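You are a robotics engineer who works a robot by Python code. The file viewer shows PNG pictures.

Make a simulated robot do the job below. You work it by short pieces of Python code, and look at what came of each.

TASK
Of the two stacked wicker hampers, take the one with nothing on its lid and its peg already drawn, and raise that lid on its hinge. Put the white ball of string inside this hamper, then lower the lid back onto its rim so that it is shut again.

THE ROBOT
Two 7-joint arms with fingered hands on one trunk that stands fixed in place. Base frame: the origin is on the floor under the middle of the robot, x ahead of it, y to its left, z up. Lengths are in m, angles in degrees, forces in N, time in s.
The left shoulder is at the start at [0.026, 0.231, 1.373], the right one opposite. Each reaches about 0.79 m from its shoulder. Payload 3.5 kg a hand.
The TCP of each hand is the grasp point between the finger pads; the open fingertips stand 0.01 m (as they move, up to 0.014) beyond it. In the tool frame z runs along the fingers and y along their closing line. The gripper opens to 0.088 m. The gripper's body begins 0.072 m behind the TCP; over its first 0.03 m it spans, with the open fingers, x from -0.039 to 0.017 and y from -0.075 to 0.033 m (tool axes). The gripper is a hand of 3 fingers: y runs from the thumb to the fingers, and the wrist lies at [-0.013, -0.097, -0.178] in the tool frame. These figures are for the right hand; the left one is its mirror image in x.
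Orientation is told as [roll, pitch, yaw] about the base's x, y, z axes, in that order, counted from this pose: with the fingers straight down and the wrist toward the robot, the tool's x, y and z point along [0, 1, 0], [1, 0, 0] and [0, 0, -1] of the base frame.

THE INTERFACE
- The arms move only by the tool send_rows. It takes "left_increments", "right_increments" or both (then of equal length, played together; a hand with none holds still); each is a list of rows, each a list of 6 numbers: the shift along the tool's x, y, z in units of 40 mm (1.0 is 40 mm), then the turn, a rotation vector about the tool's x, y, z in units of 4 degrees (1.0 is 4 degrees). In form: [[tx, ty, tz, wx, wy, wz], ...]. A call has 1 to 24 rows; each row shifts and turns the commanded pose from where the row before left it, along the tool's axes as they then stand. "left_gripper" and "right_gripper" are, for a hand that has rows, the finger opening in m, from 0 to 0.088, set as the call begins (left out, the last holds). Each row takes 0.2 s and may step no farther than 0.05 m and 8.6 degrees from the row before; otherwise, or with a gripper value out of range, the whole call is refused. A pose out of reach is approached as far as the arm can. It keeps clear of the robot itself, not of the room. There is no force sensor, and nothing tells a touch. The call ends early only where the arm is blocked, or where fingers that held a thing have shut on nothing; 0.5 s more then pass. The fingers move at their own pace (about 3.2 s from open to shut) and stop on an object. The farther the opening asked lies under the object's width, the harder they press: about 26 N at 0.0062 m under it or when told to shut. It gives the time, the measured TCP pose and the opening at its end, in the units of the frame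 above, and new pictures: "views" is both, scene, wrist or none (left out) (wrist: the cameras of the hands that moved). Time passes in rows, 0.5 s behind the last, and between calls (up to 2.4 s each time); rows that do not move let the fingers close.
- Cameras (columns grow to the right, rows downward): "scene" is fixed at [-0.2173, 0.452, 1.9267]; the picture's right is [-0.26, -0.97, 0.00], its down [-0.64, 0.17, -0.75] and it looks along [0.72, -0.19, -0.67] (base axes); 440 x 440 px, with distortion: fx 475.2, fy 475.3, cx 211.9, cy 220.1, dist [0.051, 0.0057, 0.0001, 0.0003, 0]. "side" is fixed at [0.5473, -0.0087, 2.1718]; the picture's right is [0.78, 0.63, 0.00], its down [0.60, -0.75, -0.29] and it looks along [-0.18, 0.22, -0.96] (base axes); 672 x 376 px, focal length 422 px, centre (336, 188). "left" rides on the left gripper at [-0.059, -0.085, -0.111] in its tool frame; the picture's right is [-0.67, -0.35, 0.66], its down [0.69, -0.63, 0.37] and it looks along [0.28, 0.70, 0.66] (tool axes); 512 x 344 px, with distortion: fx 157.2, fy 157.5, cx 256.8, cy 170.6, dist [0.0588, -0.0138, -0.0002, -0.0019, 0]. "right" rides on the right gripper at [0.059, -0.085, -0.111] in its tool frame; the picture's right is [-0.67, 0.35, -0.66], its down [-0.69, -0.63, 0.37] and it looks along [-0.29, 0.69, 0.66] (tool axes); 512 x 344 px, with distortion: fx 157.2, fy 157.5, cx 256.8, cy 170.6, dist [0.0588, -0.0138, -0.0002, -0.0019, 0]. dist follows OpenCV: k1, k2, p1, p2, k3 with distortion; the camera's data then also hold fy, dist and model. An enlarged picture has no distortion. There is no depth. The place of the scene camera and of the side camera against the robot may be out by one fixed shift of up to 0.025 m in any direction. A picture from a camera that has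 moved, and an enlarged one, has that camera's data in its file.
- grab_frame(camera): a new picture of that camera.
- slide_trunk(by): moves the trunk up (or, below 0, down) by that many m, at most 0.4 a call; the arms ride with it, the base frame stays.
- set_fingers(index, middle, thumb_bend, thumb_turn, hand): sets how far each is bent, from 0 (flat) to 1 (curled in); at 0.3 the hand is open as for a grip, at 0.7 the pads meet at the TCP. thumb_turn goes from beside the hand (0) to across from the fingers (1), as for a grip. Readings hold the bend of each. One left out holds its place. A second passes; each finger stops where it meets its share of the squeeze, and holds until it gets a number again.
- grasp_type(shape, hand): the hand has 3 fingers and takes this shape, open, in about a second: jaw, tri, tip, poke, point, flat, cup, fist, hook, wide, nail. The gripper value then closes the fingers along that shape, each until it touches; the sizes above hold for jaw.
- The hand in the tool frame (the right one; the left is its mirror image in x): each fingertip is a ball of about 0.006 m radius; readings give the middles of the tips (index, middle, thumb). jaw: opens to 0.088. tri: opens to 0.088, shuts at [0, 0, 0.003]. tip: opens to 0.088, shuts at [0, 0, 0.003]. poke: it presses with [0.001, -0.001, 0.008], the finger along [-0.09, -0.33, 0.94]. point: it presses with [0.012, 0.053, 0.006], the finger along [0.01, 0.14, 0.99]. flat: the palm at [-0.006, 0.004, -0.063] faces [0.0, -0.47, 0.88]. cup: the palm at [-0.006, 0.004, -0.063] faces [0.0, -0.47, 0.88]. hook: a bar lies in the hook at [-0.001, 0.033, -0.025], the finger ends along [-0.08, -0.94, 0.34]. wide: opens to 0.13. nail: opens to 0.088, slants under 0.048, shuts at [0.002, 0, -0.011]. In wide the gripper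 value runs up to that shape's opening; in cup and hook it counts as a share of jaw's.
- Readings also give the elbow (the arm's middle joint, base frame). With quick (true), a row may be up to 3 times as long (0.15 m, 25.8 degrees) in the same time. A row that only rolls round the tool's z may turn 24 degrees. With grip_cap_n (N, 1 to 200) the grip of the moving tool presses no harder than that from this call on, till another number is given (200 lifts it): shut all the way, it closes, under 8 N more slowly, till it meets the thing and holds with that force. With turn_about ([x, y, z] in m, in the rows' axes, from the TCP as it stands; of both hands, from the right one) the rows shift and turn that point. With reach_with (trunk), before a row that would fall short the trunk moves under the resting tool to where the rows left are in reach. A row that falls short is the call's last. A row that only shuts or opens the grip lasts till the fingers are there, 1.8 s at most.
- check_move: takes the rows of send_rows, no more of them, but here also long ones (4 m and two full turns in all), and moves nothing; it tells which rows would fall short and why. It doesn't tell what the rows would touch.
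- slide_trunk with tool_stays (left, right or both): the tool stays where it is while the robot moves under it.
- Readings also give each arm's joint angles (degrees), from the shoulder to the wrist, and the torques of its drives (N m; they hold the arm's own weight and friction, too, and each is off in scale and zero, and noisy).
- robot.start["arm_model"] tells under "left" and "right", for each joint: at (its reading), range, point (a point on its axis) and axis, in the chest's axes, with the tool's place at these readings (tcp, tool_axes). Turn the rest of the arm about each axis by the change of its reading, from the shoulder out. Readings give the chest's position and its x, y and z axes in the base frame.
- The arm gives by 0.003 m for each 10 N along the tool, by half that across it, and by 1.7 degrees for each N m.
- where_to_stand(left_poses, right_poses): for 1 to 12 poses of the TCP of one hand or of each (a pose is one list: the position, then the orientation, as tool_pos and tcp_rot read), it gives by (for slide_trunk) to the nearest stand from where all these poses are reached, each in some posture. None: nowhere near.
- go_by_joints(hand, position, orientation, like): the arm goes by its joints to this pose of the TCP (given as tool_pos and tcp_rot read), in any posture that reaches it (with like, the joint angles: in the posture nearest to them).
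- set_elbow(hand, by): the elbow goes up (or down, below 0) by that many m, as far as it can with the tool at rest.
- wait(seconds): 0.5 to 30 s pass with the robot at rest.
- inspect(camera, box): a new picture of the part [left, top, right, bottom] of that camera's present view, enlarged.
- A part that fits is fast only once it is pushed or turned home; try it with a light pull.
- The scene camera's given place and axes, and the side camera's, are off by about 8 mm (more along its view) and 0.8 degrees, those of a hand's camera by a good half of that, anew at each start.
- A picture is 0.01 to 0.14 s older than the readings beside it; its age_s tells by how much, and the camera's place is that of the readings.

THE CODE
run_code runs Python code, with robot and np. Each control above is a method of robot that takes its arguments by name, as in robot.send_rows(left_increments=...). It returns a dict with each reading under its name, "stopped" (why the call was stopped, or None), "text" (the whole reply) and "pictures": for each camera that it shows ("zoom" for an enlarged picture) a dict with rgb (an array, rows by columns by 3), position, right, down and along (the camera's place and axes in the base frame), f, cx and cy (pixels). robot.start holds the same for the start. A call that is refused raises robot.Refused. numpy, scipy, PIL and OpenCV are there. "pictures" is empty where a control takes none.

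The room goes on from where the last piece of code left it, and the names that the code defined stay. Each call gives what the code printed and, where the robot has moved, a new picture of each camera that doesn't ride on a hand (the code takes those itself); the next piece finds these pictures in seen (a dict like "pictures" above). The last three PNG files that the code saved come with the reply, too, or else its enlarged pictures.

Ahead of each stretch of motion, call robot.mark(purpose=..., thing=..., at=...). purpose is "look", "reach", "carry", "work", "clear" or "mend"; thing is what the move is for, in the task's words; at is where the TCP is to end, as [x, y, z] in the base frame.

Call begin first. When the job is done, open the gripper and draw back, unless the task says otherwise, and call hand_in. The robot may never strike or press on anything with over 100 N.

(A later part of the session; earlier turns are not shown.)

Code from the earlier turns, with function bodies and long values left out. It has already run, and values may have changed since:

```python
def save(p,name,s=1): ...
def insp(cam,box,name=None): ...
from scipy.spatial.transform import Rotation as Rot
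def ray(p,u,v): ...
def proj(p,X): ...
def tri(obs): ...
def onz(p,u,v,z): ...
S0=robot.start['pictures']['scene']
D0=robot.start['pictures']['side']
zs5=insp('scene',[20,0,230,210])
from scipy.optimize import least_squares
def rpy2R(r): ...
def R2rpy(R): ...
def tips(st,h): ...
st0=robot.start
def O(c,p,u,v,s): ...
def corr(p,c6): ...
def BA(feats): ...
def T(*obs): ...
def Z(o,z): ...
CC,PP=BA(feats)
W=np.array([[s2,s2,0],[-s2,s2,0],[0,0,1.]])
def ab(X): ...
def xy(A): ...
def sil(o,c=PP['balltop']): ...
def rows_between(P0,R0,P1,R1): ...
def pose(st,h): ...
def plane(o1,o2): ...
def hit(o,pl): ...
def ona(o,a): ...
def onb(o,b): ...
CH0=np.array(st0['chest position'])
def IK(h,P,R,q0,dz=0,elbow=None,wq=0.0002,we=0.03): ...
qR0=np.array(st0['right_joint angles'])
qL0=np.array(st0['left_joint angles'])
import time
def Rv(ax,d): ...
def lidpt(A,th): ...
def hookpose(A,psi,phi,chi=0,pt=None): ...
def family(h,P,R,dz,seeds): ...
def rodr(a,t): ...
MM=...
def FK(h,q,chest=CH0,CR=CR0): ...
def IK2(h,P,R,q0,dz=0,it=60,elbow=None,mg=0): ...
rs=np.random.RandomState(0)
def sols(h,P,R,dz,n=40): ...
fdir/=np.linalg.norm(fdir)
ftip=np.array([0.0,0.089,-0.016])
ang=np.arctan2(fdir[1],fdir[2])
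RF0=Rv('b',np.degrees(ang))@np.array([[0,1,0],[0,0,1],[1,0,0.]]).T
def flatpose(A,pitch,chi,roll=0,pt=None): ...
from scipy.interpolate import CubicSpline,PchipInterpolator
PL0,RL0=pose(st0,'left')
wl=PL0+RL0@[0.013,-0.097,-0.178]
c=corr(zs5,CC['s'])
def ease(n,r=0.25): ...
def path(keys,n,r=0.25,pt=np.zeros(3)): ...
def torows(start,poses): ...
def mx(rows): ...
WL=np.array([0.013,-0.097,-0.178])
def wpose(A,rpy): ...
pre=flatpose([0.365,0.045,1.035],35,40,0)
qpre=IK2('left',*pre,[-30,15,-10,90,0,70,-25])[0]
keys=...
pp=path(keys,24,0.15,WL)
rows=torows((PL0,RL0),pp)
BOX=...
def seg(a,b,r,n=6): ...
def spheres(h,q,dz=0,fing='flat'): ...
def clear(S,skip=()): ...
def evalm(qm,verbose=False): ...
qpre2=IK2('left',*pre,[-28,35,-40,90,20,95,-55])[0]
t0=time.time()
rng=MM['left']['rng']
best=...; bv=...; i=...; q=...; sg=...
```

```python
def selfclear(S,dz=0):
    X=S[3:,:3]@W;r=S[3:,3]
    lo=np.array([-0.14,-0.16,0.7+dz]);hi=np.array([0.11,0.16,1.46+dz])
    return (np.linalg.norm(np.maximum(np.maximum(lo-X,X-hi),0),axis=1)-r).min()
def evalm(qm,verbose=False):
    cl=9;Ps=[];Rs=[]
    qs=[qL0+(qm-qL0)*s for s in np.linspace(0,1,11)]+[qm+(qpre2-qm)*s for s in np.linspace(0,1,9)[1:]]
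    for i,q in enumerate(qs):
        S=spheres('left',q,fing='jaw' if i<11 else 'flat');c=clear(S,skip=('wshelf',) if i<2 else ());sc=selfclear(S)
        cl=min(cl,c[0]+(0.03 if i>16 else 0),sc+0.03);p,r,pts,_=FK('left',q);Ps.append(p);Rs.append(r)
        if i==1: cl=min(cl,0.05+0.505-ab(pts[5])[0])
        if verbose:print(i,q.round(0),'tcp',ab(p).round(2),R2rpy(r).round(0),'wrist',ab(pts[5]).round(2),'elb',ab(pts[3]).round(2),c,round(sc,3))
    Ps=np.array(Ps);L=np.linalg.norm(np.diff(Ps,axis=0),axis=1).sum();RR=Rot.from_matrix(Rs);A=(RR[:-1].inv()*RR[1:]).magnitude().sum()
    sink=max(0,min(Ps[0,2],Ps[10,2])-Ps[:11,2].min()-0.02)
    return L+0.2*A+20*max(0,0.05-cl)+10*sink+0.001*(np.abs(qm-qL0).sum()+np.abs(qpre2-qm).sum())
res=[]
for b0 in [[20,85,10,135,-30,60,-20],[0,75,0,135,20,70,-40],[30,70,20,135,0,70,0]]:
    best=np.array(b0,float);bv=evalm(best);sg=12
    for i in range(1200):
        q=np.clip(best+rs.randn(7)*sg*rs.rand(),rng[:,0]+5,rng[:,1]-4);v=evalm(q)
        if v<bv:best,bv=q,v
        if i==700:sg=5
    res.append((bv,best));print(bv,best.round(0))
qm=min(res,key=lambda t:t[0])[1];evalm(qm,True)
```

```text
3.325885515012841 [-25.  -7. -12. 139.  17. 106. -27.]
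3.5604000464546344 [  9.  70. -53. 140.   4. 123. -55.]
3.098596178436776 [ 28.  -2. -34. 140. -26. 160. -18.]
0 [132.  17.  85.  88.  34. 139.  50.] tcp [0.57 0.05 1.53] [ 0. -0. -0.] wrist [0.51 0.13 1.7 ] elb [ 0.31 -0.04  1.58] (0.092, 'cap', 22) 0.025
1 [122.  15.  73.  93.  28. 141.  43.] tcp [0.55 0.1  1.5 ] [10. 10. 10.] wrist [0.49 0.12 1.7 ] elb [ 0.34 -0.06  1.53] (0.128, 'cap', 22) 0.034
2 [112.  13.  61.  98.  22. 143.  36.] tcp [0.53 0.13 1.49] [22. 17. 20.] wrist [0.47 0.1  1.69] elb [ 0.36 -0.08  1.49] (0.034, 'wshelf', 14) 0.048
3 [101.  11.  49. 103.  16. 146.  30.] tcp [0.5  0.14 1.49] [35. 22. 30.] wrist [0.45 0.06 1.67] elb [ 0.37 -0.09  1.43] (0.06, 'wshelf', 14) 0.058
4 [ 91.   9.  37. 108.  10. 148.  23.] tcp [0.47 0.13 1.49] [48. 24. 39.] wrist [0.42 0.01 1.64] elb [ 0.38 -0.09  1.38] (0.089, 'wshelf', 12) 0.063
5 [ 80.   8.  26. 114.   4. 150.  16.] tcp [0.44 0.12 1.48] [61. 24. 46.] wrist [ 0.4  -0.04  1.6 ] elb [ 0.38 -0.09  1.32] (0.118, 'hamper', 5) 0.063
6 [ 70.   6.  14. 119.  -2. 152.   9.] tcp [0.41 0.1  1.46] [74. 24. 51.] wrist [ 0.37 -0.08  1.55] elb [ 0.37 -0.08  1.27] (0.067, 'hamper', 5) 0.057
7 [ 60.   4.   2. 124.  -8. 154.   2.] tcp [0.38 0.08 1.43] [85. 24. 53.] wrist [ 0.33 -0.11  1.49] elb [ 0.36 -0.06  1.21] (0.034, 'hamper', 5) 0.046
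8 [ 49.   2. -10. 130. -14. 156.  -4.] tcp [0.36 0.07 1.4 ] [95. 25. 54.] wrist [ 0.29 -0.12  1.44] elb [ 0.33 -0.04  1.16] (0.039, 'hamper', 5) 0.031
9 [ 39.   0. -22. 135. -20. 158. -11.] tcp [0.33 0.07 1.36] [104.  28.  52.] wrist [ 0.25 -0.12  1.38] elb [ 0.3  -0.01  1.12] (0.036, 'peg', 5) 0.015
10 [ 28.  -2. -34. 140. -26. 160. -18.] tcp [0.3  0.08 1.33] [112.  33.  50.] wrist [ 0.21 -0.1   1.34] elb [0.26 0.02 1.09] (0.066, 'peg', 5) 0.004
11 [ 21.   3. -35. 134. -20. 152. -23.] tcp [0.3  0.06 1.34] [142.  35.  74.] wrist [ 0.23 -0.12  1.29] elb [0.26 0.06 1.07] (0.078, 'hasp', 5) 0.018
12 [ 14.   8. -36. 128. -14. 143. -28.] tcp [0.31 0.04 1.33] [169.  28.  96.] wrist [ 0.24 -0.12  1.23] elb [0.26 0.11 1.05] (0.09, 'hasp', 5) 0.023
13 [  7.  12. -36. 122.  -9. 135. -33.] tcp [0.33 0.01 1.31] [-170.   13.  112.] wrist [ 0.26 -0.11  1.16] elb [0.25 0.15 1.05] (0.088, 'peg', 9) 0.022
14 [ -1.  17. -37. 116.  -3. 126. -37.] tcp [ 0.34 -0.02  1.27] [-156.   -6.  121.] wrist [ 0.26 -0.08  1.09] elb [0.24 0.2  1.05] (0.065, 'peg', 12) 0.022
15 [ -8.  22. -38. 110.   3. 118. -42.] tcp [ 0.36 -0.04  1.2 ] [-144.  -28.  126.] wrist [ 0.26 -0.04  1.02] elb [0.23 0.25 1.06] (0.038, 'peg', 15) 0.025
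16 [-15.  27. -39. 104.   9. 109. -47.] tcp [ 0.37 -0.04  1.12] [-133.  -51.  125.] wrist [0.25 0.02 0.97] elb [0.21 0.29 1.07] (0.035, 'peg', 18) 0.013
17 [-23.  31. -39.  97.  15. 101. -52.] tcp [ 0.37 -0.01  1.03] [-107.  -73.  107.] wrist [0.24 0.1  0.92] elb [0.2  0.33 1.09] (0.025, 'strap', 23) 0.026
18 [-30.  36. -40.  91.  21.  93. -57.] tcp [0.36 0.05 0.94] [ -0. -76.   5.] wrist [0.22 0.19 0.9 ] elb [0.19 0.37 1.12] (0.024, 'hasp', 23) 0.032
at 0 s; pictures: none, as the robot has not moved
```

```python
def sim(h,poses,q,dz=0,verbose=False,fing='flat',skip=()):
    worst=0;cl=(9,);tr=0;mm=999
    for P,R in poses:
        q2,e,ea,pts=IK2(h,P,R,q,dz,mg=1);tr+=np.abs(q2-q).sum();q=q2;worst=max(worst,e+ea*0.004);S=spheres(h,q,dz,fing);c=clear(S,skip);cl=min(cl,c)
        m=np.minimum(q-MM[h]['rng'][:,0],MM[h]['rng'][:,1]-q).min();mm=min(mm,m)
        if verbose:print(q.round(0),round(e,3),'tcp',ab(P).round(2),'wr',ab(pts[5]).round(2),'elb',ab(pts[3]).round(2),c,round(selfclear(S,dz),3))
    return q,round(worst,4),cl,round(tr),round(mm,1)
def liftposes(roll,chi=40,p0=35,p1=54,th1=65,n=12):
    return [flatpose(lidpt([0.406,0.029,1.056],th1*s),p0+(p1-p0)*s,chi,roll) for s in np.linspace(0,1,n)]
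for A,rpy in [([0.36,0.36,1.48],[0,-45,0]),([0.36,0.36,1.40],[0,-70,0]),([0.33,0.38,1.33],[0,-65,0]),([0.40,0.32,1.45],[0,-75,0])]:
    mid=wpose(A,rpy);print(A,rpy)
    for q,E in sols('left',*mid,0,60):
        if E[2]>1.33 or q[0]>100: continue
        cl=min(clear(spheres('left',qL0+(q-qL0)*s,fing='jaw'),skip=('wshelf',) if s<.15 else ()) for s in np.linspace(0,1,11))
        Ps=np.array([FK('left',qL0+(q-qL0)*s)[0] for s in np.linspace(0,1,11)]);L=np.linalg.norm(np.diff(Ps,axis=0),axis=1).sum()
        pp=path([mid,wpose([0.22,0.33,1.08],[0,-74,2]),pre],20,0.15,WL)
        a=sim('left',pp,q);b=sim('left',liftposes(0),a[0],fing=None)
        print('  ',q.round(0),E.round(2),cl,round(L,2),'\n       ->',a[0].round(0),a[1:],'\n       ->',b[0].round(0),b[1:])
```

```text
163.  -83. -119.] (np.float64(0.0124), (0.011, 'hasp', 23), 462, np.float64(1.0)) 
       -> [ -16.    0.   26.  136.  141.  -22. -109.] (np.float64(0.0), (-0.011, 'hamper', 12), 228, np.float64(1.0))
   [  15.   38.   95.  136.  125. -110.   29.] [0.37 0.26 1.13] (-0.041, 'hamper', 5) 0.94 
       -> [  25.  -22.  127.   79.  163. -163.  -50.] (np.float64(0.0693), (-0.016, 'hamper', 5), 559, np.float64(1.0)) 
       -> [  83.  -14.  142.  137.  152. -161.  -14.] (np.float64(0.0786), (-0.012, 'hamper', 18), 207, np.float64(1.0))
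   [  32.   40.   97.  135.  137. -138.   45.] [0.43 0.2  1.17] (-0.04, 'hamper', 5) 0.95 
       -> [  25.  -22.  127.   79.  163. -163.  -50.] (np.float64(0.0693), (-0.045, 'hamper', 5), 487, np.float64(1.0)) 
       -> [  83.  -14.  142.  137.  152. -161.  -14.] (np.float64(0.0786), (-0.012, 'hamper', 18), 207, np.float64(1.0))
   [-65.  41.  82. 135. -23.  18. 112.] [0.12 0.46 1.29] (-0.038, 'hamper', 5) 0.89 
       -> [-38. -18.  22.  91. -55.  81.   7.] (np.float64(0.0083), (0.015, 'hasp', 23), 440, np.float64(1.0)) 
       -> [-16.  -1.  27. 136. -53.  23.  63.] (np.float64(0.0), (-0.012, 'hamper', 12), 245, np.float64(1.3))
   [-60.  40.  83. 135. -39.  21. 126.] [0.13 0.46 1.26] (-0.043, 'hamper', 5) 0.84 
       -> [-38. -18.  22.  91. -55.  81.   7.] (np.float64(0.0083), (0.015, 'hasp', 23), 472, np.float64(1.0)) 
       -> [-16.  -1.  27. 136. -53.  23.  63.] (np.float64(0.0), (-0.012, 'hamper', 12), 245, np.float64(1.3))
   [  18.   39.   95.  136. -129.  114.  136.] [0.38 0.25 1.14] (-0.041, 'hamper', 5) 0.64 
       -> [  24.  -22.  126.   78. -163.  163.  -17.] (np.float64(0.0624), (-0.028, 'hamper', 5), 549, np.float64(1.0)) 
       -> [  81.  -16.  140.  137. -163.  154.   31.] (np.float64(0.079), (-0.011, 'hamper', 12), 230, np.float64(1.0))
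   [  37.   41.   98.  135. -157.  148.  112.] [0.44 0.19 1.18] (-0.026, 'hamper', 5) 0.58 
       -> [  24.  -22.  126.   78. -163.  163.  -17.] (np.float64(0.0624), (-0.043, 'hamper', 5), 444, np.float64(1.0)) 
       -> [  81.  -16.  140.  137. -163.  154.   31.] (np.float64(0.079), (-0.011, 'hamper', 12), 230, np.float64(1.0))
[0.33, 0.38, 1.33] [0, -65, 0]
   [-63.  27.  72. 137. 164. -32. -62.] [0.06 0.43 1.24] (-0.033, 'hamper', 7) 0.93 
       -> [ -35.  -22.   29.   93.  163.  -83. -119.] (np.float64(0.0124), (0.012, 'hasp', 23), 279, np.float64(1.0)) 
       -> [ -16.    0.   26.  136.  141.  -22. -109.] (np.float64(0.0), (-0.011, 'hamper', 12), 228, np.float64(1.0))
   [-52.  23.  76. 138. 146. -40. -40.] [0.08 0.41 1.19] (-0.03, 'hamper', 5) 0.92 
       -> [ -35.  -22.   29.   93.  163.  -83. -119.] (np.float64(0.0124), (0.012, 'hasp', 23), 308, np.float64(1.0)) 
       -> [ -16.    0.   26.  136.  141.  -22. -109.] (np.float64(0.0), (-0.011, 'hamper', 12), 228, np.float64(1.0))
   [-38.  21.  83. 138. 135. -55. -21.] [0.12 0.38 1.13] (-0.041, 'strap', 5) 0.9 
       -> [ -35.  -22.   29.   93.  163.  -83. -119.] (np.float64(0.0124), (0.012, 'hasp', 23), 345, np.float64(1.0)) 
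       -> [ -16.    0.   26.  136.  141.  -22. -109.] (np.float64(0.0), (-0.011, 'hamper', 12), 228, np.float64(1.0))
   [-14.  20.  94. 138. 131. -84.   1.] [0.21 0.31 1.08] (-0.033, 'hamper', 5) 0.88 
       -> [  25.  -22.  127.   79.  163. -163.  -50.] (np.float64(0.0713), (-0.012, 'hamper', 23), 376, np.float64(1.0)) 
       -> [  83.  -14.  142.  137.  152. -161.  -14.] (np.float64(0.0786), (-0.012, 'hamper', 18), 207, np.float64(1.0))
   [-64.  27.  71. 137. -28.  31.  98.] [0.06 0.44 1.25] (-0.034, 'hamper', 7) 0.79 
       -> [-35. -22.  29.  91. -62.  85.  10.] (np.float64(0.0), (0.016, 'hasp', 23), 349, np.float64(1.0)) 
       -> [-16.  -1.  27. 136. -54.  23.  63.] (np.float64(0.0), (-0.012, 'hamper', 12), 256, np.float64(1.0))
   [-47.  22.  79. 138. -62.  44. 124.] [0.09 0.4  1.17] (-0.033, 'hamper', 5) 0.71 
       -> [-35. -22.  29.  91. -62.  85.  10.] (np.float64(0.0001), (0.016, 'hasp', 23), 334, np.float64(1.0)) 
       -> [-16.  -1.  27. 136. -54.  23.  63.] (np.float64(0.0), (-0.012, 'hamper', 12), 256, np.float64(1.0))
   [  -3.   22.  100.  138. -107.   99.  129.] [0.26 0.27 1.07] (-0.033, 'strap', 5) 0.63 
       -> [  24.  -22.  126.   78. -163.  163.  -17.] (np.float64(0.0624), (0.0, 'hamper', 23), 481, np.float64(1.0)) 
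       -> [  81.  -16.  140.  137. -163.  154.   31.] (np.float64(0.079), (-0.011, 'hamper', 12), 230, np.float64(1.0))
   [  28.   31.  112.  137. -157.  161.   94.] [0.39 0.19 1.13] (-0.045, 'hamper', 5) 0.54 
       -> [  24.  -22.  126.   78. -163.  163.  -17.] (np.float64(0.0624), (-0.017, 'hamper', 5), 358, np.float64(1.0)) 
       -> [  81.  -16.  140.  137. -163.  154.   31.] (np.float64(0.079), (-0.011, 'hamper', 12), 230, np.float64(1.0))
[0.4, 0.32, 1.45] [0, -75, 0]
   [ -3.  50.  80. 132. 102. -67.  20.] [0.35 0.34 1.17] (-0.035, 'hamper', 5) 1.03 
       -> [ -35.  -22.   29.   93.  163.  -83. -119.] (np.float64(0.0334), (0.011, 'hasp', 23), 606, np.float64(1.0)) 
       -> [ -16.    0.   26.  136.  141.  -22. -109.] (np.float64(0.0), (-0.011, 'hamper', 12), 228, np.float64(1.0))
   [ 23.  45.  80. 132. 107. -99.  28.] [0.42 0.24 1.17] (-0.024, 'hamper', 5) 0.96 
       -> [  25.  -22.  127.   79.  163. -163.  -50.] (np.float64(0.0682), (-0.037, 'hamper', 5), 665, np.float64(1.0)) 
       -> [  83.  -14.  142.  137.  152. -161.  -14.] (np.float64(0.0786), (-0.012, 'hamper', 18), 207, np.float64(1.0))
   [  43.   43.   82.  132.  115. -126.   37.] [0.46 0.17 1.21] (0.002, 'hamper', 5) 0.94 
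       -> [  25.  -22.  127.   79.  163. -163.  -50.] (np.float64(0.0682), (-0.05, 'hamper', 5), 600, np.float64(1.0)) 
       -> [  83.  -14.  142.  137.  152. -161.  -14.] (np.float64(0.0786), (-0.012, 'hamper', 18), 207, np.float64(1.0))
   [-33.  54.  82. 131. 100. -34.  12.] [0.26 0.43 1.22] (-0.038, 'hamper', 5) 1.15 
       -> [ -35.  -22.   29.   93.  163.  -83. -119.] (np.float64(0.0334), (0.011, 'hasp', 23), 535, np.float64(1.0)) 
       -> [ -16.    0.   26.  136.  141.  -22. -109.] (np.float64(0.0), (-0.011, 'hamper', 12), 228, np.float64(1.0))
   [  61.   40.   84.  132.  136. -164.   58.] [0.48 0.11 1.27] (0.007, 'wshelf', 12) 0.97 
       -> [  25.  -22.  127.   79.  163. -163.  -50.] (np.float64(0.0682), (-0.037, 'hamper', 5), 523, np.float64(1.0)) 
       -> [  83.  -14.  142.  137.  152. -161.  -14.] (np.float64(0.0786), (-0.012, 'hamper', 18), 207, np.float64(1.0))
   [-55.  56.  85. 131. 108. -12.  -1.] [0.21 0.47 1.29] (-0.031, 'hamper', 5) 1.26 
       -> [ -35.  -22.   29.   93.  163.  -83. -119.] (np.float64(0.0334), (0.011, 'hasp', 23), 501, np.float64(1.0)) 
       -> [ -16.    0.   26.  136.  141.  -22. -109.] (np.float64(0.0), (-0.011, 'hamper', 12), 228, np.float64(1.0))
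   [   1.   49.   80.  132. -118.   72.  161.] [0.36 0.33 1.17] (-0.039, 'hamper', 5) 0.73 
       -> [-38. -17.  21.  91. -54.  80.   6.] (np.float64(0.031), (0.015, 'hasp', 23), 775, np.float64(1.0)) 
       -> [-16.  -0.  27. 136. -51.  22.  61.] (np.float64(0.0), (-0.012, 'hamper', 12), 245, np.float64(2.2))
   [  49.   42.   83.  132. -164.  137.  118.] [0.47 0.15 1.23] (0.014, 'wshelf', 12) 0.65 
       -> [  24.  -22.  126.   78. -163.  163.  -17.] (np.float64(0.0624), (-0.043, 'hamper', 5), 502, np.float64(1.0)) 
       -> [  81.  -16.  140.  137. -163.  154.   31.] (np.float64(0.079), (-0.011, 'hamper', 12), 230, np.float64(1.0))
   [-59.  56.  86. 131. -70.   9. 167.] [0.2  0.47 1.31] (-0.036, 'hamper', 5) 0.87 
       -> [-38. -17.  21.  91. -54.  80.   6.] (np.float64(0.031), (0.015, 'hasp', 23), 637, np.float64(1.0)) 
       -> [-16.  -0.  27. 136. -51.  22.  61.] (np.float64(0.0), (-0.012, 'hamper', 12), 245, np.float64(2.2))
   [-64.  57.  87. 131. -35.   4. 136.] [0.19 0.47 1.33] (-0.044, 'hamper', 5) 0.97 
       -> [-38. -17.  21.  91. -54.  80.   6.] (np.float64(0.031), (0.015, 'hasp', 23), 569, np.float64(1.0)) 
       -> [-16.  -0.  27. 136. -51.  22.  61.] (np.float64(0.0), (-0.012, 'hamper', 12), 245, np.float64(2.2))
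at 0 s; pictures: none, as the robot has not moved
```

```python
from scipy.sparse import lil_matrix
LO=np.array([v[0] for v in BOX.values()]);HI=np.array([v[1] for v in BOX.values()])
def dists(S):
    X=S[:,None,:3];q=np.maximum(LO-X,X-HI)
    d=np.linalg.norm(np.maximum(q,0),axis=2)+np.minimum(q.max(axis=2),0)
    d=np.minimum(d.min(axis=1),np.linalg.norm(S[:,:3]-[0.77,-0.105,1.49],axis=1)-0.105)
    return d-S[:,3]
def selfd(S,dz):
    X=S[3:,:3]@W;q=np.maximum(np.array([-0.14,-0.16,0.7+dz])-X,X-np.array([0.11,0.16,1.46+dz]))
    return np.linalg.norm(np.maximum(q,0),axis=1)+np.minimum(q.max(axis=1),0)-S[3:,3]
THS=[0,13,26,39,52,65]
def opt(Q0,dz,NT,nfev=40):
    K=len(Q0);rng=MM['left']['rng']
    def res(x):
        Q=x.reshape(K,7);out=[];qp=qL0;pp_,rp,_,_=FK('left',qL0,CH0+[0,0,dz])
        for k,q in enumerate(Q):
            p,r,pts,_=FK('left',q,CH0+[0,0,dz]);S=spheres('left',q,dz);d=dists(S)
            need=np.full(len(S),0.045)
            if k==0: need[:]=0.02
            o=np.zeros(4)
            if k>=NT-1: need[:]=0.035;need[13:20]=0.015;need[20:]=-1 if k>=NT else 0.01
            if k>=NT:
                th=THS[k-NT];o[:3]=(W@(p+r@ftip)-lidpt([0.406,0.029,1.056],th))*200
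                o[3]=10*max(0,0.3-(W@r@fdir)@(Rv('b',th)[:,2]))
            out.append(np.r_[(q-qp)/60,(p-pp_)*6,Rot.from_matrix(rp.T@r).as_rotvec()*1.2,np.maximum(0,need-d)*40,np.maximum(0,0.02-selfd(S,dz))*40,np.maximum(0,np.array([10,10,10,6,12,14,12])-np.minimum(q-rng[:,0],rng[:,1]-q))*0.15,o])
            qp,pp_,rp=q,p,r
        return np.concatenate(out)
    m=len(res(Q0.ravel()))//K;sp=lil_matrix((m*K,7*K))
    for k in range(K): sp[k*m:(k+1)*m,max(0,k-1)*7:(k+1)*7]=1
    s=least_squares(res,Q0.ravel(),jac_sparsity=sp,x_scale=10,max_nfev=nfev)
    return s.cost,s.x.reshape(K,7)
def show(Q,dz):
    for q in Q:
        p,r,pts,_=FK('left',q,CH0+[0,0,dz]);S=spheres('left',q,dz);Rl=W@r@RF0.T;e=Rot.from_matrix(Rl).as_euler('ZYX',degrees=True)*[-1,-1,1]
        print(q.round(0),'tip',ab(p+r@ftip).round(2),'chi,pitch,roll',e.round(0),'wr',ab(pts[5]).round(2),'el',ab(pts[3]).round(2),dists(S)[:20].min().round(3))
def init(ks,NT):
    ks=np.array([qL0]+ks[:-1],float),np.array(ks[-1],float)
    A=np.array([[np.interp(s,np.linspace(0,1,len(ks[0])),ks[0][:,j]) for j in range(7)] for s in np.linspace(0,1,NT+2)[1:]])
    B=np.array([ks[0][-1]+(ks[1]-ks[0][-1])*s for s in np.linspace(0,1,6)[1:]]);return np.r_[A,B]
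t0=time.time();RES={}
for name,dz,ks in [('top0',0,[[160,50,90,130,45,125,0],[140,125,115,125,5,130,-90],[150,140,110,105,20,135,-90],[140,130,115,130,20,70,-90]]),
 ('top1',-0.1,[[160,50,90,130,45,125,0],[140,125,115,125,5,130,-90],[150,140,110,105,20,135,-90],[140,130,115,130,20,70,-90]]),
 ('nat0',0,[[100,70,60,130,30,125,0],[0,80,-30,130,20,100,-50],[-15,45,-60,95,20,110,-70],[-30,50,0,135,0,60,-60]])]:
    c,Q=opt(init(ks,9),dz,9,60);RES[name]=Q;print(name,round(c,2),round(time.time()-t0));show(Q,dz)
```

```text
top0 2.7 4
[137.  19.  92. 102.  35. 136.  34.] tip [0.6  0.02 1.51] chi,pitch,roll [ 54. -33.  -3.] wr [0.49 0.19 1.64] el [ 0.31 -0.02  1.59] 0.02
[141.  25.  99. 112.  36. 132.  18.] tip [0.58 0.04 1.47] chi,pitch,roll [ 61. -26.  -3.] wr [0.48 0.24 1.58] el [0.31 0.01 1.61] 0.068
[145.  35. 104. 120.  37. 127.   2.] tip [0.55 0.06 1.42] chi,pitch,roll [ 66. -19.  -2.] wr [0.47 0.28 1.51] el [0.33 0.06 1.63] 0.135
[149.  46. 108. 126.  37. 122. -14.] tip [0.52 0.08 1.38] chi,pitch,roll [ 70. -12.   1.] wr [0.45 0.31 1.43] el [0.35 0.12 1.63] 0.167
[152.  60. 110. 129.  37. 116. -30.] tip [0.48 0.09 1.33] chi,pitch,roll [72. -6.  6.] wr [0.42 0.33 1.36] el [0.37 0.19 1.61] 0.143
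[153.  75. 110. 131.  36. 110. -46.] tip [0.45 0.1  1.29] chi,pitch,roll [74. -1. 11.] wr [0.39 0.34 1.29] el [0.38 0.25 1.57] 0.086
[154.  91. 110. 130.  35. 105. -61.] tip [0.41 0.1  1.24] chi,pitch,roll [75.  4. 17.] wr [0.35 0.34 1.23] el [0.39 0.31 1.51] 0.045
[155. 109. 111. 126.  34.  98. -75.] tip [0.37 0.09 1.18] chi,pitch,roll [76.  8. 25.] wr [0.32 0.33 1.15] el [0.38 0.36 1.43] 0.044
[158. 126. 116. 114.  38.  91. -80.] tip [0.39 0.06 1.12] chi,pitch,roll [74. 12. 34.] wr [0.33 0.3  1.08] el [0.36 0.38 1.35] 0.026
[162. 142. 121. 101.  40.  84. -84.] tip [0.41 0.03 1.06] chi,pitch,roll [71. 14. 44.] wr [0.33 0.26 1.01] el [0.34 0.38 1.27] 0.013
[160. 132. 121. 113.  39.  89. -87.] tip [0.39 0.03 1.12] chi,pitch,roll [72. 18. 41.] wr [0.33 0.26 1.06] el [0.35 0.38 1.32] 0.021
[159. 122. 121. 124.  41.  95. -88.] tip [0.39 0.03 1.19] chi,pitch,roll [72. 21. 37.] wr [0.33 0.25 1.11] el [0.37 0.38 1.37] 0.019
[159. 111. 123. 133.  44. 103. -87.] tip [0.41 0.03 1.26] chi,pitch,roll [69. 24. 32.] wr [0.34 0.24 1.16] el [0.39 0.36 1.42] 0.015
[160.  99. 126. 138.  48. 112. -84.] tip [0.44 0.03 1.32] chi,pitch,roll [64. 28. 28.] wr [0.36 0.23 1.21] el [0.39 0.33 1.48] 0.033
[160.  91. 133. 138.  56. 119. -78.] tip [0.49 0.03 1.37] chi,pitch,roll [59. 33. 24.] wr [0.39 0.22 1.24] el [0.39 0.31 1.52] 0.039
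top1 2.44 11
[138.  19.  93. 100.  31. 137.  41.] tip [0.6  0.01 1.41] chi,pitch,roll [ 55. -36.  -9.] wr [0.49 0.18 1.55] el [ 0.3  -0.02  1.5 ] 0.081
[144.  23.  98. 110.  29. 133.  32.] tip [0.57 0.04 1.37] chi,pitch,roll [ 62. -30. -16.] wr [0.48 0.23 1.5 ] el [0.3  0.01 1.52] 0.139
[149.  31. 102. 120.  27. 129.  22.] tip [0.53 0.06 1.34] chi,pitch,roll [ 68. -24. -22.] wr [0.46 0.27 1.43] el [0.3  0.05 1.54] 0.183
[154.  40. 104. 128.  25. 125.  13.] tip [0.49 0.07 1.3 ] chi,pitch,roll [ 72. -17. -26.] wr [0.43 0.3  1.37] el [0.31 0.11 1.54] 0.134
[157.  52. 103. 134.  23. 119.   4.] tip [0.45 0.08 1.26] chi,pitch,roll [ 75. -10. -28.] wr [0.4  0.32 1.3 ] el [0.33 0.17 1.54] 0.08
[160.  65. 101. 138.  20. 113.  -5.] tip [0.41 0.09 1.23] chi,pitch,roll [ 77.  -4. -30.] wr [0.37 0.33 1.24] el [0.35 0.23 1.51] 0.045
[160.  82. 101. 138.  19. 105. -13.] tip [0.37 0.08 1.19] chi,pitch,roll [ 79.   3. -32.] wr [0.34 0.33 1.17] el [0.38 0.29 1.45] 0.044
[159.  99. 106. 134.  22.  97. -16.] tip [0.36 0.07 1.14] chi,pitch,roll [ 78.   9. -33.] wr [0.32 0.31 1.1 ] el [0.39 0.34 1.38] 0.056
[160. 114. 113. 127.  29.  90. -13.] tip [0.38 0.05 1.1 ] chi,pitch,roll [ 73.  14. -34.] wr [0.32 0.28 1.04] el [0.38 0.37 1.31] 0.044
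[160. 130. 120. 119.  35.  82.  -9.] tip [0.41 0.03 1.06] chi,pitch,roll [ 66.  17. -37.] wr [0.32 0.25 0.98] el [0.36 0.38 1.23] 0.027
[159. 122. 121. 128.  33.  89. -16.] tip [0.39 0.03 1.12] chi,pitch,roll [ 68.  23. -35.] wr [0.32 0.24 1.02] el [0.37 0.38 1.27] 0.025
[159. 112. 124. 136.  32.  98. -21.] tip [0.39 0.03 1.19] chi,pitch,roll [ 68.  29. -35.] wr [0.33 0.23 1.07] el [0.38 0.36 1.32] 0.031
[160. 102. 128. 142.  33. 109. -24.] tip [0.41 0.03 1.26] chi,pitch,roll [ 67.  35. -36.] wr [0.34 0.22 1.11] el [0.39 0.34 1.37] 0.018
[160.  64. 121. 138.  27. 130. -17.] tip [0.44 0.03 1.32] chi,pitch,roll [ 78.  20. -24.] wr [0.41 0.26 1.23] el [0.35 0.22 1.51] 0.032
[160.  57. 123. 133.  30. 141. -13.] tip [0.49 0.03 1.37] chi,pitch,roll [ 75.  24. -25.] wr [0.45 0.25 1.27] el [0.34 0.19 1.53] 0.062
nat0 3.36 20
[112.  10.  59.  98.  42. 143.  48.] tip [0.64 0.01 1.55] chi,pitch,roll [ 16. -36.  24.] wr [0.45 0.07 1.7 ] el [ 0.34 -0.09  1.48] 0.02
[ 91.  12.  34. 106.  49. 146.  51.] tip [0.64 0.01 1.55] chi,pitch,roll [ -4. -23.  43.] wr [0.42 0.01 1.66] el [ 0.39 -0.08  1.38] 0.053
[ 72.  23.  11. 116.  54. 149.  56.] tip [0.63 0.02 1.55] chi,pitch,roll [-16.  -4.  57.] wr [ 0.39 -0.05  1.58] el [ 0.43 -0.02  1.3 ] 0.088
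[ 56.  40.  -9. 124.  56. 150.  65.] tip [0.61 0.01 1.54] chi,pitch,roll [-21.  16.  69.] wr [ 0.38 -0.07  1.48] el [0.47 0.08 1.25] 0.044
[ 42.  59. -27. 133.  52. 150.  75.] tip [0.58 0.   1.5 ] chi,pitch,roll [-16.  37.  85.] wr [ 0.38 -0.06  1.37] el [0.47 0.19 1.25] 0.043
[ 25.  69. -40. 138.  40. 147.  83.] tip [0.54 0.   1.42] chi,pitch,roll [ -1.  47. 106.] wr [ 0.37 -0.01  1.25] el [0.44 0.27 1.24] 0.043
[  1.  57. -49. 139.  24. 132.  91.] tip [0.46 0.01 1.3 ] chi,pitch,roll [ 13.  43. 124.] wr [0.28 0.04 1.13] el [0.36 0.31 1.16] 0.044
[ -9.  59. -58. 138.  17. 128.  98.] tip [0.41 0.01 1.24] chi,pitch,roll [ 27.  39. 136.] wr [0.23 0.09 1.09] el [0.33 0.35 1.17] 0.044
[-15.  56. -65. 128.  17. 126. 103.] tip [0.39 0.01 1.15] chi,pitch,roll [ 34.  28. 144.] wr [0.2  0.13 1.04] el [0.3  0.37 1.16] 0.055
[-15.  53. -65. 116.  24. 127. 105.] tip [0.41 0.03 1.06] chi,pitch,roll [ 33.  18. 150.] wr [0.2  0.15 0.98] el [0.29 0.36 1.15] 0.044
[-19.  54. -60. 124.  17. 125. 105.] tip [0.39 0.03 1.12] chi,pitch,roll [ 32.  26. 146.] wr [0.2  0.14 1.02] el [0.28 0.38 1.15] 0.048
[-20.  54. -54. 131.  14. 123. 105.] tip [0.39 0.03 1.19] chi,pitch,roll [ 29.  36. 141.] wr [0.21 0.12 1.05] el [0.28 0.38 1.15] 0.06
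[-16.  53. -47. 136.  15. 121. 104.] tip [0.41 0.03 1.26] chi,pitch,roll [ 22.  45. 135.] wr [0.24 0.09 1.09] el [0.29 0.36 1.15] 0.048
[ -8.  50. -39. 138.  21. 120. 102.] tip [0.44 0.03 1.32] chi,pitch,roll [ 10.  51. 124.] wr [0.28 0.05 1.13] el [0.32 0.33 1.14] 0.044
[  1.  49. -30. 138.  33. 118. 100.] tip [0.49 0.03 1.37] chi,pitch,roll [ -3.  52. 112.] wr [0.33 0.01 1.18] el [0.35 0.3  1.13] 0.017
at 0 s; pictures: none, as the robot has not moved
```

```python
tipM=np.array([0.011,0.089,-0.016]);tipI=np.array([-0.012,0.085,-0.019])
STAP=[([0.396,0.053,1.067],[0.43,0.063,1.080]),([0.396,-0.006,1.067],[0.43,0.004,1.080]),([0.424,-0.168,0.8],[0.70,0.222,1.146]),([0.38,-0.092,1.066],[0.41,-0.075,1.08]),([0.398,-0.08,1.068],[0.408,0,1.078])]
SLO=np.array([v[0] for v in STAP]);SHI=np.array([v[1] for v in STAP])
def fingd(p,r):
    S=np.array([np.r_[W@(p+r@(t-fdir*s)),rad] for t in (tipM,tipI) for s,rad in [(0,.006),(.008,.0065),(.016,.008),(.025,.008),(.035,.0095),(.05,.009),(.07,.011)]])
    X=S[:,None,:3];q=np.maximum(SLO-X,X-SHI)
    return (np.linalg.norm(np.maximum(q,0),axis=2)+np.minimum(q.max(axis=2),0)).min(axis=1)-S[:,3]
THS=[0,5,11,24,38,52,66];CT=[0.405,0.023,1.056]
def opt(Q0,dz,NT,nfev=40,qs=None):
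    K=len(Q0);rng=MM['left']['rng'];qs=qL0 if qs is None else qs
    def res(x):
        Q=x.reshape(K,7);out=[];qp=qs;pp_,rp,_,_=FK('left',qs,CH0+[0,0,dz])
        for k,q in enumerate(Q):
            p,r,pts,_=FK('left',q,CH0+[0,0,dz]);S=spheres('left',q,dz);d=dists(S)
            need=np.full(len(S),0.045);w=1
            if k==0: need[:]=0.02
            o=np.zeros(6)
            if k>=NT-1: need[:]=0.04;need[13:20]=0.018;need[20:]=-1
            if k==NT-1: o[:3]=(W@(p+r@tipM)-[0.372,0.045,1.05])*200
            if k>=NT:
                th=THS[k-NT];o[:3]=(W@(p+r@tipM)-lidpt(CT,th))*200;f=W@r@fdir;n=Rv('b',th)[:,2]
                o[3]=10*max(0,0.3-f@n)
                if th<12:o[4]=0.3*max(0,np.degrees(np.arctan2(-f[1],f[0]))-44);w=1.5
                o[5]=1.0*((W@r@(tipM-tipI))@n/0.023-0.15)
            out.append(np.r_[w*(q-qp)/60,(p-pp_)*6,w*Rot.from_matrix(rp.T@r).as_rotvec()*1.2,np.maximum(0,need-d)*40,np.maximum(0,0.02-selfd(S,dz))*40,np.maximum(0,np.array([10,10,10,7,12,14,12])-np.minimum(q-rng[:,0],rng[:,1]-q))*0.15,o])
            qp,pp_,rp=q,p,r
        return np.concatenate(out)
    m=len(res(Q0.ravel()))//K;sp=lil_matrix((m*K,7*K))
    for k in range(K): sp[k*m:(k+1)*m,max(0,k-1)*7:(k+1)*7]=1
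    s=least_squares(res,Q0.ravel(),jac_sparsity=sp,x_scale=10,max_nfev=nfev)
    return s.cost,s.x.reshape(K,7)
Q1=RES['top1'];Q1=np.r_[Q1[:10],Q1[9:10],Q1[10:]]
for dz in [-0.03,-0.07,-0.11]:
    c,Q=opt(Q1,dz,9,80);RES[dz]=Q;print(dz,round(c,2));show(Q,dz)
```

```text
-0.03 5.49
[138.  20.  94. 101.  34. 135.  38.] tip [0.6  0.02 1.47] chi,pitch,roll [ 55. -34.  -8.] wr [0.5  0.19 1.61] el [ 0.31 -0.02  1.57] 0.033
[143.  26. 100. 113.  35. 130.  26.] tip [0.58 0.04 1.43] chi,pitch,roll [ 62. -27. -12.] wr [0.48 0.24 1.54] el [0.31 0.02 1.59] 0.1
[148.  35. 105. 122.  36. 124.  13.] tip [0.54 0.06 1.39] chi,pitch,roll [ 66. -19. -15.] wr [0.46 0.28 1.46] el [0.32 0.07 1.6 ] 0.175
[152.  48. 108. 130.  36. 118.   0.] tip [0.51 0.08 1.34] chi,pitch,roll [ 68. -11. -16.] wr [0.43 0.3  1.39] el [0.34 0.14 1.6 ] 0.158
[155.  64. 109. 135.  36. 111. -13.] tip [0.47 0.08 1.29] chi,pitch,roll [ 69.  -4. -15.] wr [0.39 0.32 1.31] el [0.36 0.21 1.58] 0.094
[156.  81. 108. 137.  36. 105. -27.] tip [0.43 0.09 1.25] chi,pitch,roll [ 68.   1. -14.] wr [0.35 0.32 1.24] el [0.38 0.28 1.52] 0.047
[157.  98. 105. 137.  36.  99. -41.] tip [0.39 0.08 1.2 ] chi,pitch,roll [ 67.   6. -13.] wr [0.3  0.31 1.18] el [0.39 0.34 1.45] 0.05
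[158. 120. 105. 131.  42.  90. -51.] tip [0.35 0.07 1.13] chi,pitch,roll [ 63.   6. -11.] wr [0.25 0.29 1.1 ] el [0.37 0.38 1.35] 0.083
[160. 138. 108. 122.  54.  84. -58.] tip [0.36 0.04 1.05] chi,pitch,roll [ 55.   4. -10.] wr [0.23 0.25 1.03] el [0.34 0.39 1.26] 0.072
[162. 146. 114. 119.  57.  88. -62.] tip [0.4  0.02 1.06] chi,pitch,roll [ 46.  12. -11.] wr [0.24 0.2  1.01] el [0.32 0.38 1.22] 0.04
[161. 143. 113. 126.  59.  89. -64.] tip [0.39 0.02 1.08] chi,pitch,roll [ 45.  11. -14.] wr [0.23 0.2  1.04] el [0.33 0.38 1.23] 0.041
[160. 139. 112. 134.  60.  89. -63.] tip [0.39 0.02 1.12] chi,pitch,roll [ 44.   9. -19.] wr [0.22 0.2  1.07] el [0.34 0.39 1.26] 0.048
[160. 124. 116. 137.  47.  88. -44.] tip [0.38 0.02 1.19] chi,pitch,roll [ 58.  18. -24.] wr [0.27 0.22 1.11] el [0.37 0.38 1.33] 0.057
[160. 107. 122. 138.  37.  95. -23.] tip [0.4  0.02 1.26] chi,pitch,roll [ 70.  24. -29.] wr [0.33 0.24 1.16] el [0.39 0.35 1.41] 0.03
[160.  82. 125. 138.  33. 110.  -7.] tip [0.43 0.02 1.33] chi,pitch,roll [ 77.  20. -34.] wr [0.39 0.25 1.24] el [0.38 0.28 1.52] 0.038
[160.  73. 129. 134.  35. 124.   2.] tip [0.48 0.02 1.38] chi,pitch,roll [ 73.  24. -42.] wr [0.43 0.24 1.28] el [0.37 0.25 1.56] 0.067
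-0.07 4.0
[138.  19.  93. 100.  33. 136.  38.] tip [0.6  0.02 1.44] chi,pitch,roll [ 55. -34.  -7.] wr [0.5  0.19 1.58] el [ 0.3  -0.02  1.53] 0.06
[144.  25.  99. 111.  33. 133.  26.] tip [0.57 0.04 1.4 ] chi,pitch,roll [ 62. -27. -12.] wr [0.48 0.24 1.51] el [0.3  0.02 1.55] 0.123
[149.  33. 103. 121.  32. 128.  13.] tip [0.54 0.06 1.37] chi,pitch,roll [ 66. -19. -14.] wr [0.46 0.28 1.45] el [0.31 0.06 1.57] 0.195
[154.  45. 105. 129.  31. 123.   1.] tip [0.5  0.08 1.33] chi,pitch,roll [ 69. -11. -15.] wr [0.43 0.31 1.37] el [0.32 0.13 1.57] 0.145
[157.  58. 105. 134.  29. 118. -13.] tip [0.46 0.09 1.29] chi,pitch,roll [ 71.  -4. -15.] wr [0.4  0.32 1.3 ] el [0.35 0.19 1.55] 0.086
[159.  74. 103. 137.  28. 112. -26.] tip [0.42 0.09 1.25] chi,pitch,roll [ 72.   2. -14.] wr [0.36 0.33 1.23] el [0.37 0.26 1.51] 0.044
[160.  93. 103. 137.  28. 105. -39.] tip [0.38 0.08 1.2 ] chi,pitch,roll [ 72.  10. -12.] wr [0.32 0.32 1.16] el [0.38 0.33 1.43] 0.047
[158. 116. 104. 134.  36.  96. -51.] tip [0.35 0.07 1.13] chi,pitch,roll [ 64.  11. -13.] wr [0.26 0.29 1.08] el [0.37 0.38 1.33] 0.08
[159. 137. 109. 126.  50.  90. -59.] tip [0.36 0.04 1.05] chi,pitch,roll [ 52.  10. -14.] wr [0.22 0.24 1.01] el [0.34 0.39 1.22] 0.075
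[161. 143. 114. 126.  56.  90. -62.] tip [0.4  0.02 1.06] chi,pitch,roll [ 45.  14. -15.] wr [0.24 0.19 1.  ] el [0.33 0.38 1.2 ] 0.041
[160. 139. 114. 133.  57.  91. -64.] tip [0.39 0.02 1.08] chi,pitch,roll [ 44.  13. -18.] wr [0.23 0.19 1.03] el [0.34 0.38 1.21] 0.041
[160. 137. 114. 137.  54.  93. -62.] tip [0.38 0.02 1.12] chi,pitch,roll [ 44.  16. -22.] wr [0.22 0.19 1.05] el [0.34 0.39 1.22] 0.045
[160. 125. 119. 137.  40.  93. -43.] tip [0.38 0.02 1.19] chi,pitch,roll [ 58.  27. -26.] wr [0.28 0.21 1.07] el [0.37 0.38 1.28] 0.052
[160. 108. 127. 139.  34. 101. -25.] tip [0.4  0.02 1.26] chi,pitch,roll [ 68.  33. -32.] wr [0.34 0.22 1.12] el [0.39 0.35 1.37] 0.027
[160.  70. 123. 137.  26. 122.  -7.] tip [0.43 0.02 1.33] chi,pitch,roll [ 81.  19. -33.] wr [0.41 0.25 1.24] el [0.37 0.24 1.52] 0.037
[160.  62. 126. 132.  27. 138.   1.] tip [0.48 0.02 1.38] chi,pitch,roll [ 77.  23. -40.] wr [0.45 0.24 1.28] el [0.35 0.21 1.55] 0.07
-0.11 3.98
[139.  20.  93. 102.  32. 137.  36.] tip [0.6  0.02 1.4 ] chi,pitch,roll [ 56. -34.  -8.] wr [0.49 0.2  1.54] el [ 0.3  -0.02  1.49] 0.099
[145.  26.  99. 114.  30. 134.  22.] tip [0.56 0.05 1.36] chi,pitch,roll [ 64. -26. -13.] wr [0.47 0.25 1.47] el [0.3  0.02 1.51] 0.17
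[151.  36. 102. 124.  27. 130.   8.] tip [0.52 0.07 1.32] chi,pitch,roll [ 69. -17. -15.] wr [0.44 0.29 1.39] el [0.31 0.08 1.53] 0.156
[156.  48. 102. 131.  24. 125.  -7.] tip [0.47 0.08 1.28] chi,pitch,roll [ 72.  -9. -16.] wr [0.41 0.32 1.32] el [0.33 0.15 1.53] 0.093
[159.  63. 100. 136.  21. 119. -21.] tip [0.42 0.09 1.24] chi,pitch,roll [ 75.  -1. -15.] wr [0.37 0.34 1.24] el [0.35 0.22 1.5 ] 0.045
[160.  82. 100. 137.  18. 113. -35.] tip [0.37 0.1  1.19] chi,pitch,roll [ 77.   8. -14.] wr [0.33 0.34 1.16] el [0.38 0.29 1.44] 0.044
[159. 100. 103. 137.  25. 105. -44.] tip [0.36 0.08 1.15] chi,pitch,roll [ 71.  13. -14.] wr [0.29 0.31 1.09] el [0.38 0.34 1.36] 0.064
[157. 117. 105. 137.  33.  98. -54.] tip [0.34 0.06 1.11] chi,pitch,roll [ 64.  15. -14.] wr [0.25 0.28 1.04] el [0.37 0.38 1.28] 0.089
[157. 134. 110. 132.  47.  93. -60.] tip [0.36 0.04 1.05] chi,pitch,roll [ 51.  14. -16.] wr [0.22 0.23 0.99] el [0.34 0.39 1.2 ] 0.076
[161. 139. 116. 132.  55.  92. -63.] tip [0.4  0.02 1.06] chi,pitch,roll [ 44.  16. -17.] wr [0.24 0.19 0.99] el [0.34 0.38 1.17] 0.043
[160. 138. 116. 136.  52.  94. -64.] tip [0.39 0.02 1.09] chi,pitch,roll [ 44.  19. -20.] wr [0.23 0.19 1.  ] el [0.34 0.38 1.18] 0.04
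[160. 137. 117. 137.  47.  96. -61.] tip [0.38 0.02 1.12] chi,pitch,roll [ 44.  25. -25.] wr [0.23 0.18 1.01] el [0.34 0.38 1.18] 0.041
[160. 126. 125. 138.  35.  97. -42.] tip [0.38 0.02 1.19] chi,pitch,roll [ 59.  37. -27.] wr [0.29 0.19 1.03] el [0.37 0.38 1.24] 0.039
[160. 109. 132. 142.  33. 106. -29.] tip [0.4  0.02 1.26] chi,pitch,roll [ 66.  41. -34.] wr [0.34 0.19 1.09] el [0.39 0.35 1.32] 0.025
[161.  60. 121. 138.  20. 135. -13.] tip [0.43 0.02 1.32] chi,pitch,roll [ 83.  19. -30.] wr [0.42 0.25 1.24] el [0.34 0.2  1.51] 0.036
[161.  52. 122. 131.  21. 150.  -5.] tip [0.48 0.02 1.38] chi,pitch,roll [ 79.  22. -35.] wr [0.45 0.25 1.28] el [0.33 0.17 1.53] 0.077
at 0 s; pictures: none, as the robot has not moved
```

```python
RG=rpy2R([0,-17,28]);PG=np.array([0.6625,0.0398,0.884])+RG@[0.001,0,0]
st=st0
pp=path([pose(st,'right'),(PG+[0,0,0.29],RG)],15,0.2);rows1=torows(pose(st,'right'),pp);print(mx(rows1))
sim('right',pp+[(PG+[0,0,0.2],RG)],qR0,0,True,'jaw')
print(robot.check_move(right_increments=rows1+torows(pp[-1],[(PG+[0,0,0.245],RG),(PG+[0,0,0.2],RG)]))['text'])
print('cam at grasp',ab(PG+RG@[0.062,-0.09,-0.116]))
```

```text
(np.float64(0.0399), np.float64(2.7))
[ 141.   44.  -78.   89. -112.  116. -142.] 0.0 tcp [ 0.26 -0.23  1.52] wr [ 0.18 -0.18  1.7 ] elb [-0.05 -0.33  1.62] (0.277, 'wshelf', 20) 0.062
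[ 139.   44.  -78.   90. -113.  113. -141.] 0.0 tcp [ 0.27 -0.24  1.51] wr [ 0.19 -0.18  1.69] elb [-0.05 -0.34  1.61] (0.272, 'wshelf', 20) 0.062
[ 134.   44.  -78.   93. -115.  108. -138.] 0.0 tcp [ 0.28 -0.26  1.49] wr [ 0.2  -0.2   1.66] elb [-0.04 -0.35  1.6 ] (0.265, 'wshelf', 20) 0.063
[ 129.   44.  -78.   95. -118.  102. -136.] 0.0 tcp [ 0.3  -0.28  1.46] wr [ 0.21 -0.22  1.63] elb [-0.03 -0.37  1.58] (0.262, 'wshelf', 20) 0.065
[ 124.   43.  -78.   96. -121.   97. -134.] 0.0 tcp [ 0.32 -0.29  1.43] wr [ 0.23 -0.24  1.59] elb [-0.02 -0.38  1.56] (0.263, 'wshelf', 20) 0.068
[ 120.   42.  -79.   96. -124.   91. -133.] 0.0 tcp [ 0.34 -0.31  1.4 ] wr [ 0.24 -0.26  1.56] elb [-0.01 -0.4   1.54] (0.267, 'wshelf', 18) 0.072
[ 115.   41.  -80.   95. -127.   85. -133.] 0.0 tcp [ 0.36 -0.33  1.37] wr [ 0.26 -0.28  1.53] elb [-0.   -0.41  1.52] (0.249, 'hamper', 25) 0.077
[ 110.   40.  -81.   93. -130.   79. -133.] 0.0 tcp [ 0.39 -0.34  1.34] wr [ 0.27 -0.3   1.5 ] elb [ 0.01 -0.42  1.49] (0.23, 'hamper', 25) 0.082
[ 106.   38.  -81.   89. -133.   73. -134.] 0.0 tcp [ 0.41 -0.36  1.31] wr [ 0.28 -0.32  1.46] elb [ 0.02 -0.42  1.47] (0.217, 'hamper', 25) 0.085
[ 101.   36.  -82.   85. -134.   67. -135.] 0.0 tcp [ 0.43 -0.38  1.28] wr [ 0.3  -0.34  1.43] elb [ 0.03 -0.42  1.44] (0.211, 'hamper', 25) 0.087
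[  97.   33.  -82.   78. -135.   60. -137.] 0.0 tcp [ 0.45 -0.4   1.25] wr [ 0.32 -0.36  1.4 ] elb [ 0.04 -0.42  1.42] (0.206, 'hamper', 19) 0.087
[  93.   29.  -81.   71. -134.   53. -141.] 0.0 tcp [ 0.47 -0.41  1.22] wr [ 0.33 -0.38  1.37] elb [ 0.05 -0.42  1.39] (0.191, 'hamper', 19) 0.084
[  90.   26.  -81.   63. -132.   46. -146.] 0.0 tcp [ 0.48 -0.43  1.19] wr [ 0.34 -0.4   1.34] elb [ 0.06 -0.41  1.37] (0.183, 'hamper', 19) 0.08
[  88.   23.  -80.   57. -129.   42. -150.] 0.0 tcp [ 0.49 -0.44  1.18] wr [ 0.35 -0.41  1.32] elb [ 0.07 -0.4   1.35] (0.181, 'hamper', 19) 0.076
[  87.   22.  -80.   55. -128.   41. -152.] 0.0 tcp [ 0.5  -0.44  1.17] wr [ 0.35 -0.41  1.32] elb [ 0.07 -0.4   1.35] (0.181, 'hamper', 19) 0.075
[  79.   16.  -82.   46. -132.   31. -148.] 0.0 tcp [ 0.5  -0.44  1.08] wr [ 0.35 -0.41  1.23] elb [ 0.08 -0.38  1.3 ] (0.155, 'hamper', 19) 0.065
every row is in reach
right fingertips at the last pose, as now bent (base frame): [[0.701, 0.066, 1.096], [0.709, 0.055, 1.096], [0.62, 0.017, 1.068]]
cam at grasp [ 0.4003 -0.345   0.9686]
at 0 s; pictures: scene, side
```

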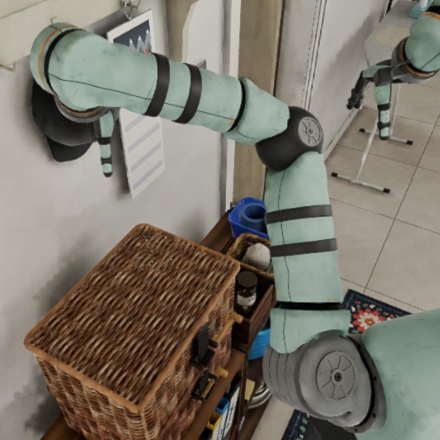

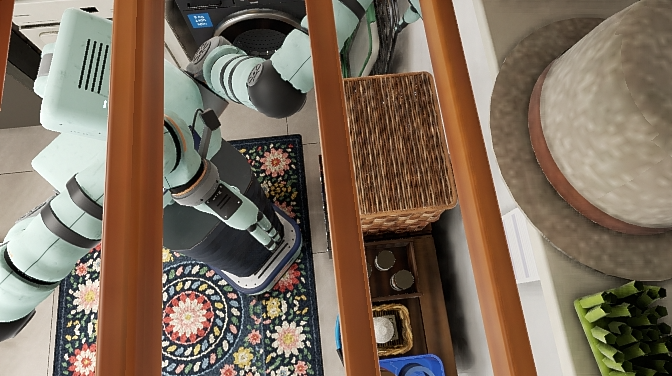

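```python
def rep(r,hs=('left','right')):
    global st
    st=r
    print('t',r.get('time'),'stopped',r['stopped'],'chest',r['chest position'],r['chest axes'][0])
    for h in hs: print(h,r[h+'_tool_pos'],ab(r[h+'_tool_pos']),r[h+'_tcp_rot'],'w',r[h+'_gripper_width'],'\n  q',r[h+'_joint angles'],'elb',ab(r[h+'_elbow']),'\n  tq',r[h+'_joint torques'],'bend',r[h+'_bend'])
    for k in r:
        if k not in st0: print(k,r[k])
robot.mark(purpose='reach',thing='white ball of string',at=PG.round(4).tolist())
rep(robot.send_rows(right_increments=rows1,views='wrist'))
R1=st['pictures']['right'];save(R1,'a.png',2)
```

```text
t 4.1 stopped None chest [-0.0257, 0.0016, 1.346] [1.0, 0.0, -0.0079]
left [0.3646, 0.4385, 1.5284] [0.5679 0.0523 1.5284] [-0.1, 0.1, 0.0] w 0.0874 
  q [132.6, 16.6, 85.2, 87.7, 33.4, 139.3, 49.9] elb [ 0.3125 -0.0387  1.5763] 
  tq [12.68, 0.64, -2.82, -0.99, 0.31, 0.29, -0.01] bend [0.3, 0.3, 0.3, 0.97]
right [0.6628, 0.0395, 1.1737] [ 0.4966 -0.4407  1.1737] [0.0, -17.2, 27.8] w 0.0883 
  q [87.5, 23.1, -81.7, 56.8, -129.3, 39.8, -148.4] elb [ 0.0665 -0.4073  1.3529] 
  tq [17.16, 4.16, 5.32, -0.47, -0.07, -0.25, 0.0] bend [0.3, 0.3, 0.3, 0.97]
right joints allow a turn about the tool's z of [60.0, -10.0]
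at 4 s; pictures: scene, side, a.png
```

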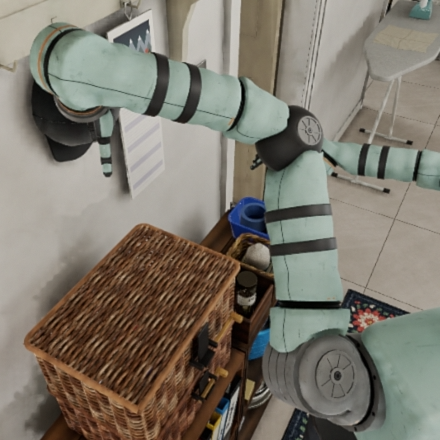

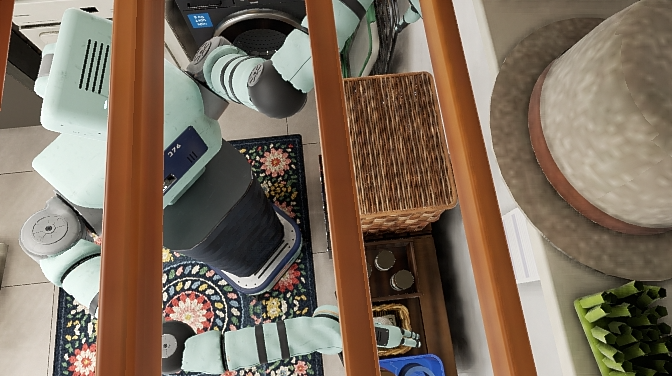

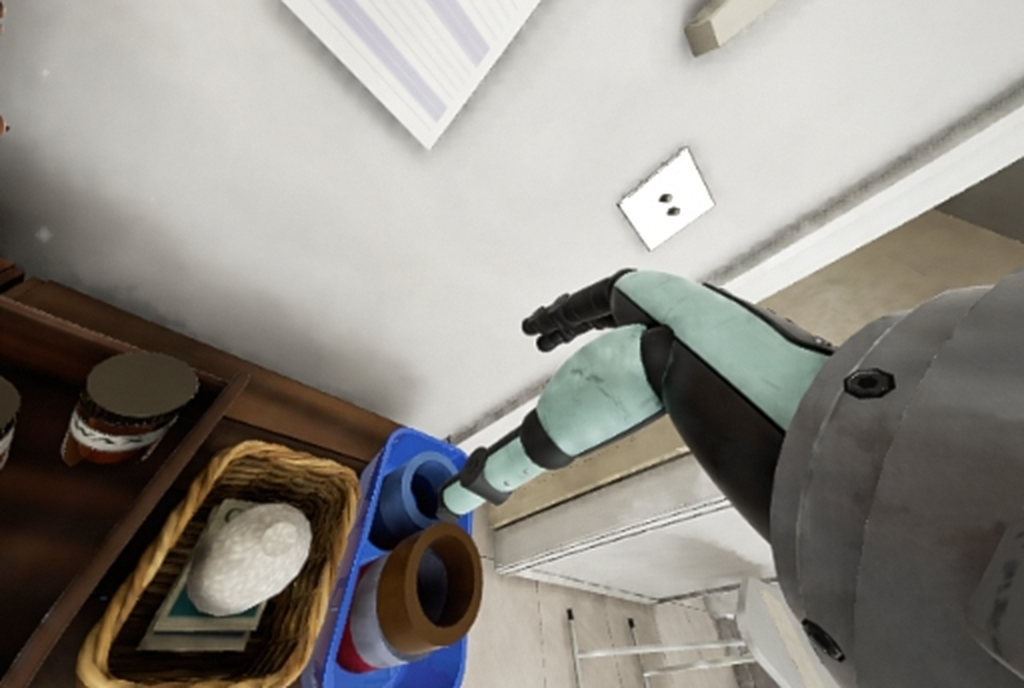

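```python
print(proj(corr(R1,CC['r']),PP['balltop'])*2)
zr8=insp('right',[20,205,200,344]);save(zr8,'a.png',2)
rep(robot.slide_trunk(by=-0.2))
R2=robot.grab_frame(camera='right')['pictures']['right'];save(R2,'b.png',2)
print(proj(corr(R2,CC['r']),PP['balltop'])*2)
```

```text
[280.648  538.7152]
t 7.2 stopped None chest [0.0176, -0.0001, 1.1419] [0.9878, -0.0001, -0.1558]
left [0.3619, 0.4388, 1.3305] [0.5662 0.0544 1.3305] [-0.1, -0.1, 0.1] w 0.0874 
  q [142.9, 19.2, 78.0, 92.2, 21.3, 149.5, 35.4] elb [ 0.3401 -0.0643  1.3755] 
  tq [10.52, -0.31, -2.3, -0.99, 0.36, 0.4, 0.07] bend [0.3, 0.3, 0.3, 0.97]
right [0.6612, 0.0395, 0.9762] [ 0.4955 -0.4396  0.9762] [0.0, -17.2, 27.8] w 0.0883 
  q [103.0, 33.7, -93.0, 76.6, -138.3, 41.8, -125.7] elb [ 0.0788 -0.4552  1.1821] 
  tq [15.47, 3.82, 5.54, -1.35, -0.14, -0.2, -0.01] bend [0.3, 0.3, 0.3, 0.97]
[447.5627 430.553 ]
at 7 s; pictures: scene, side, a.png, b.png
```

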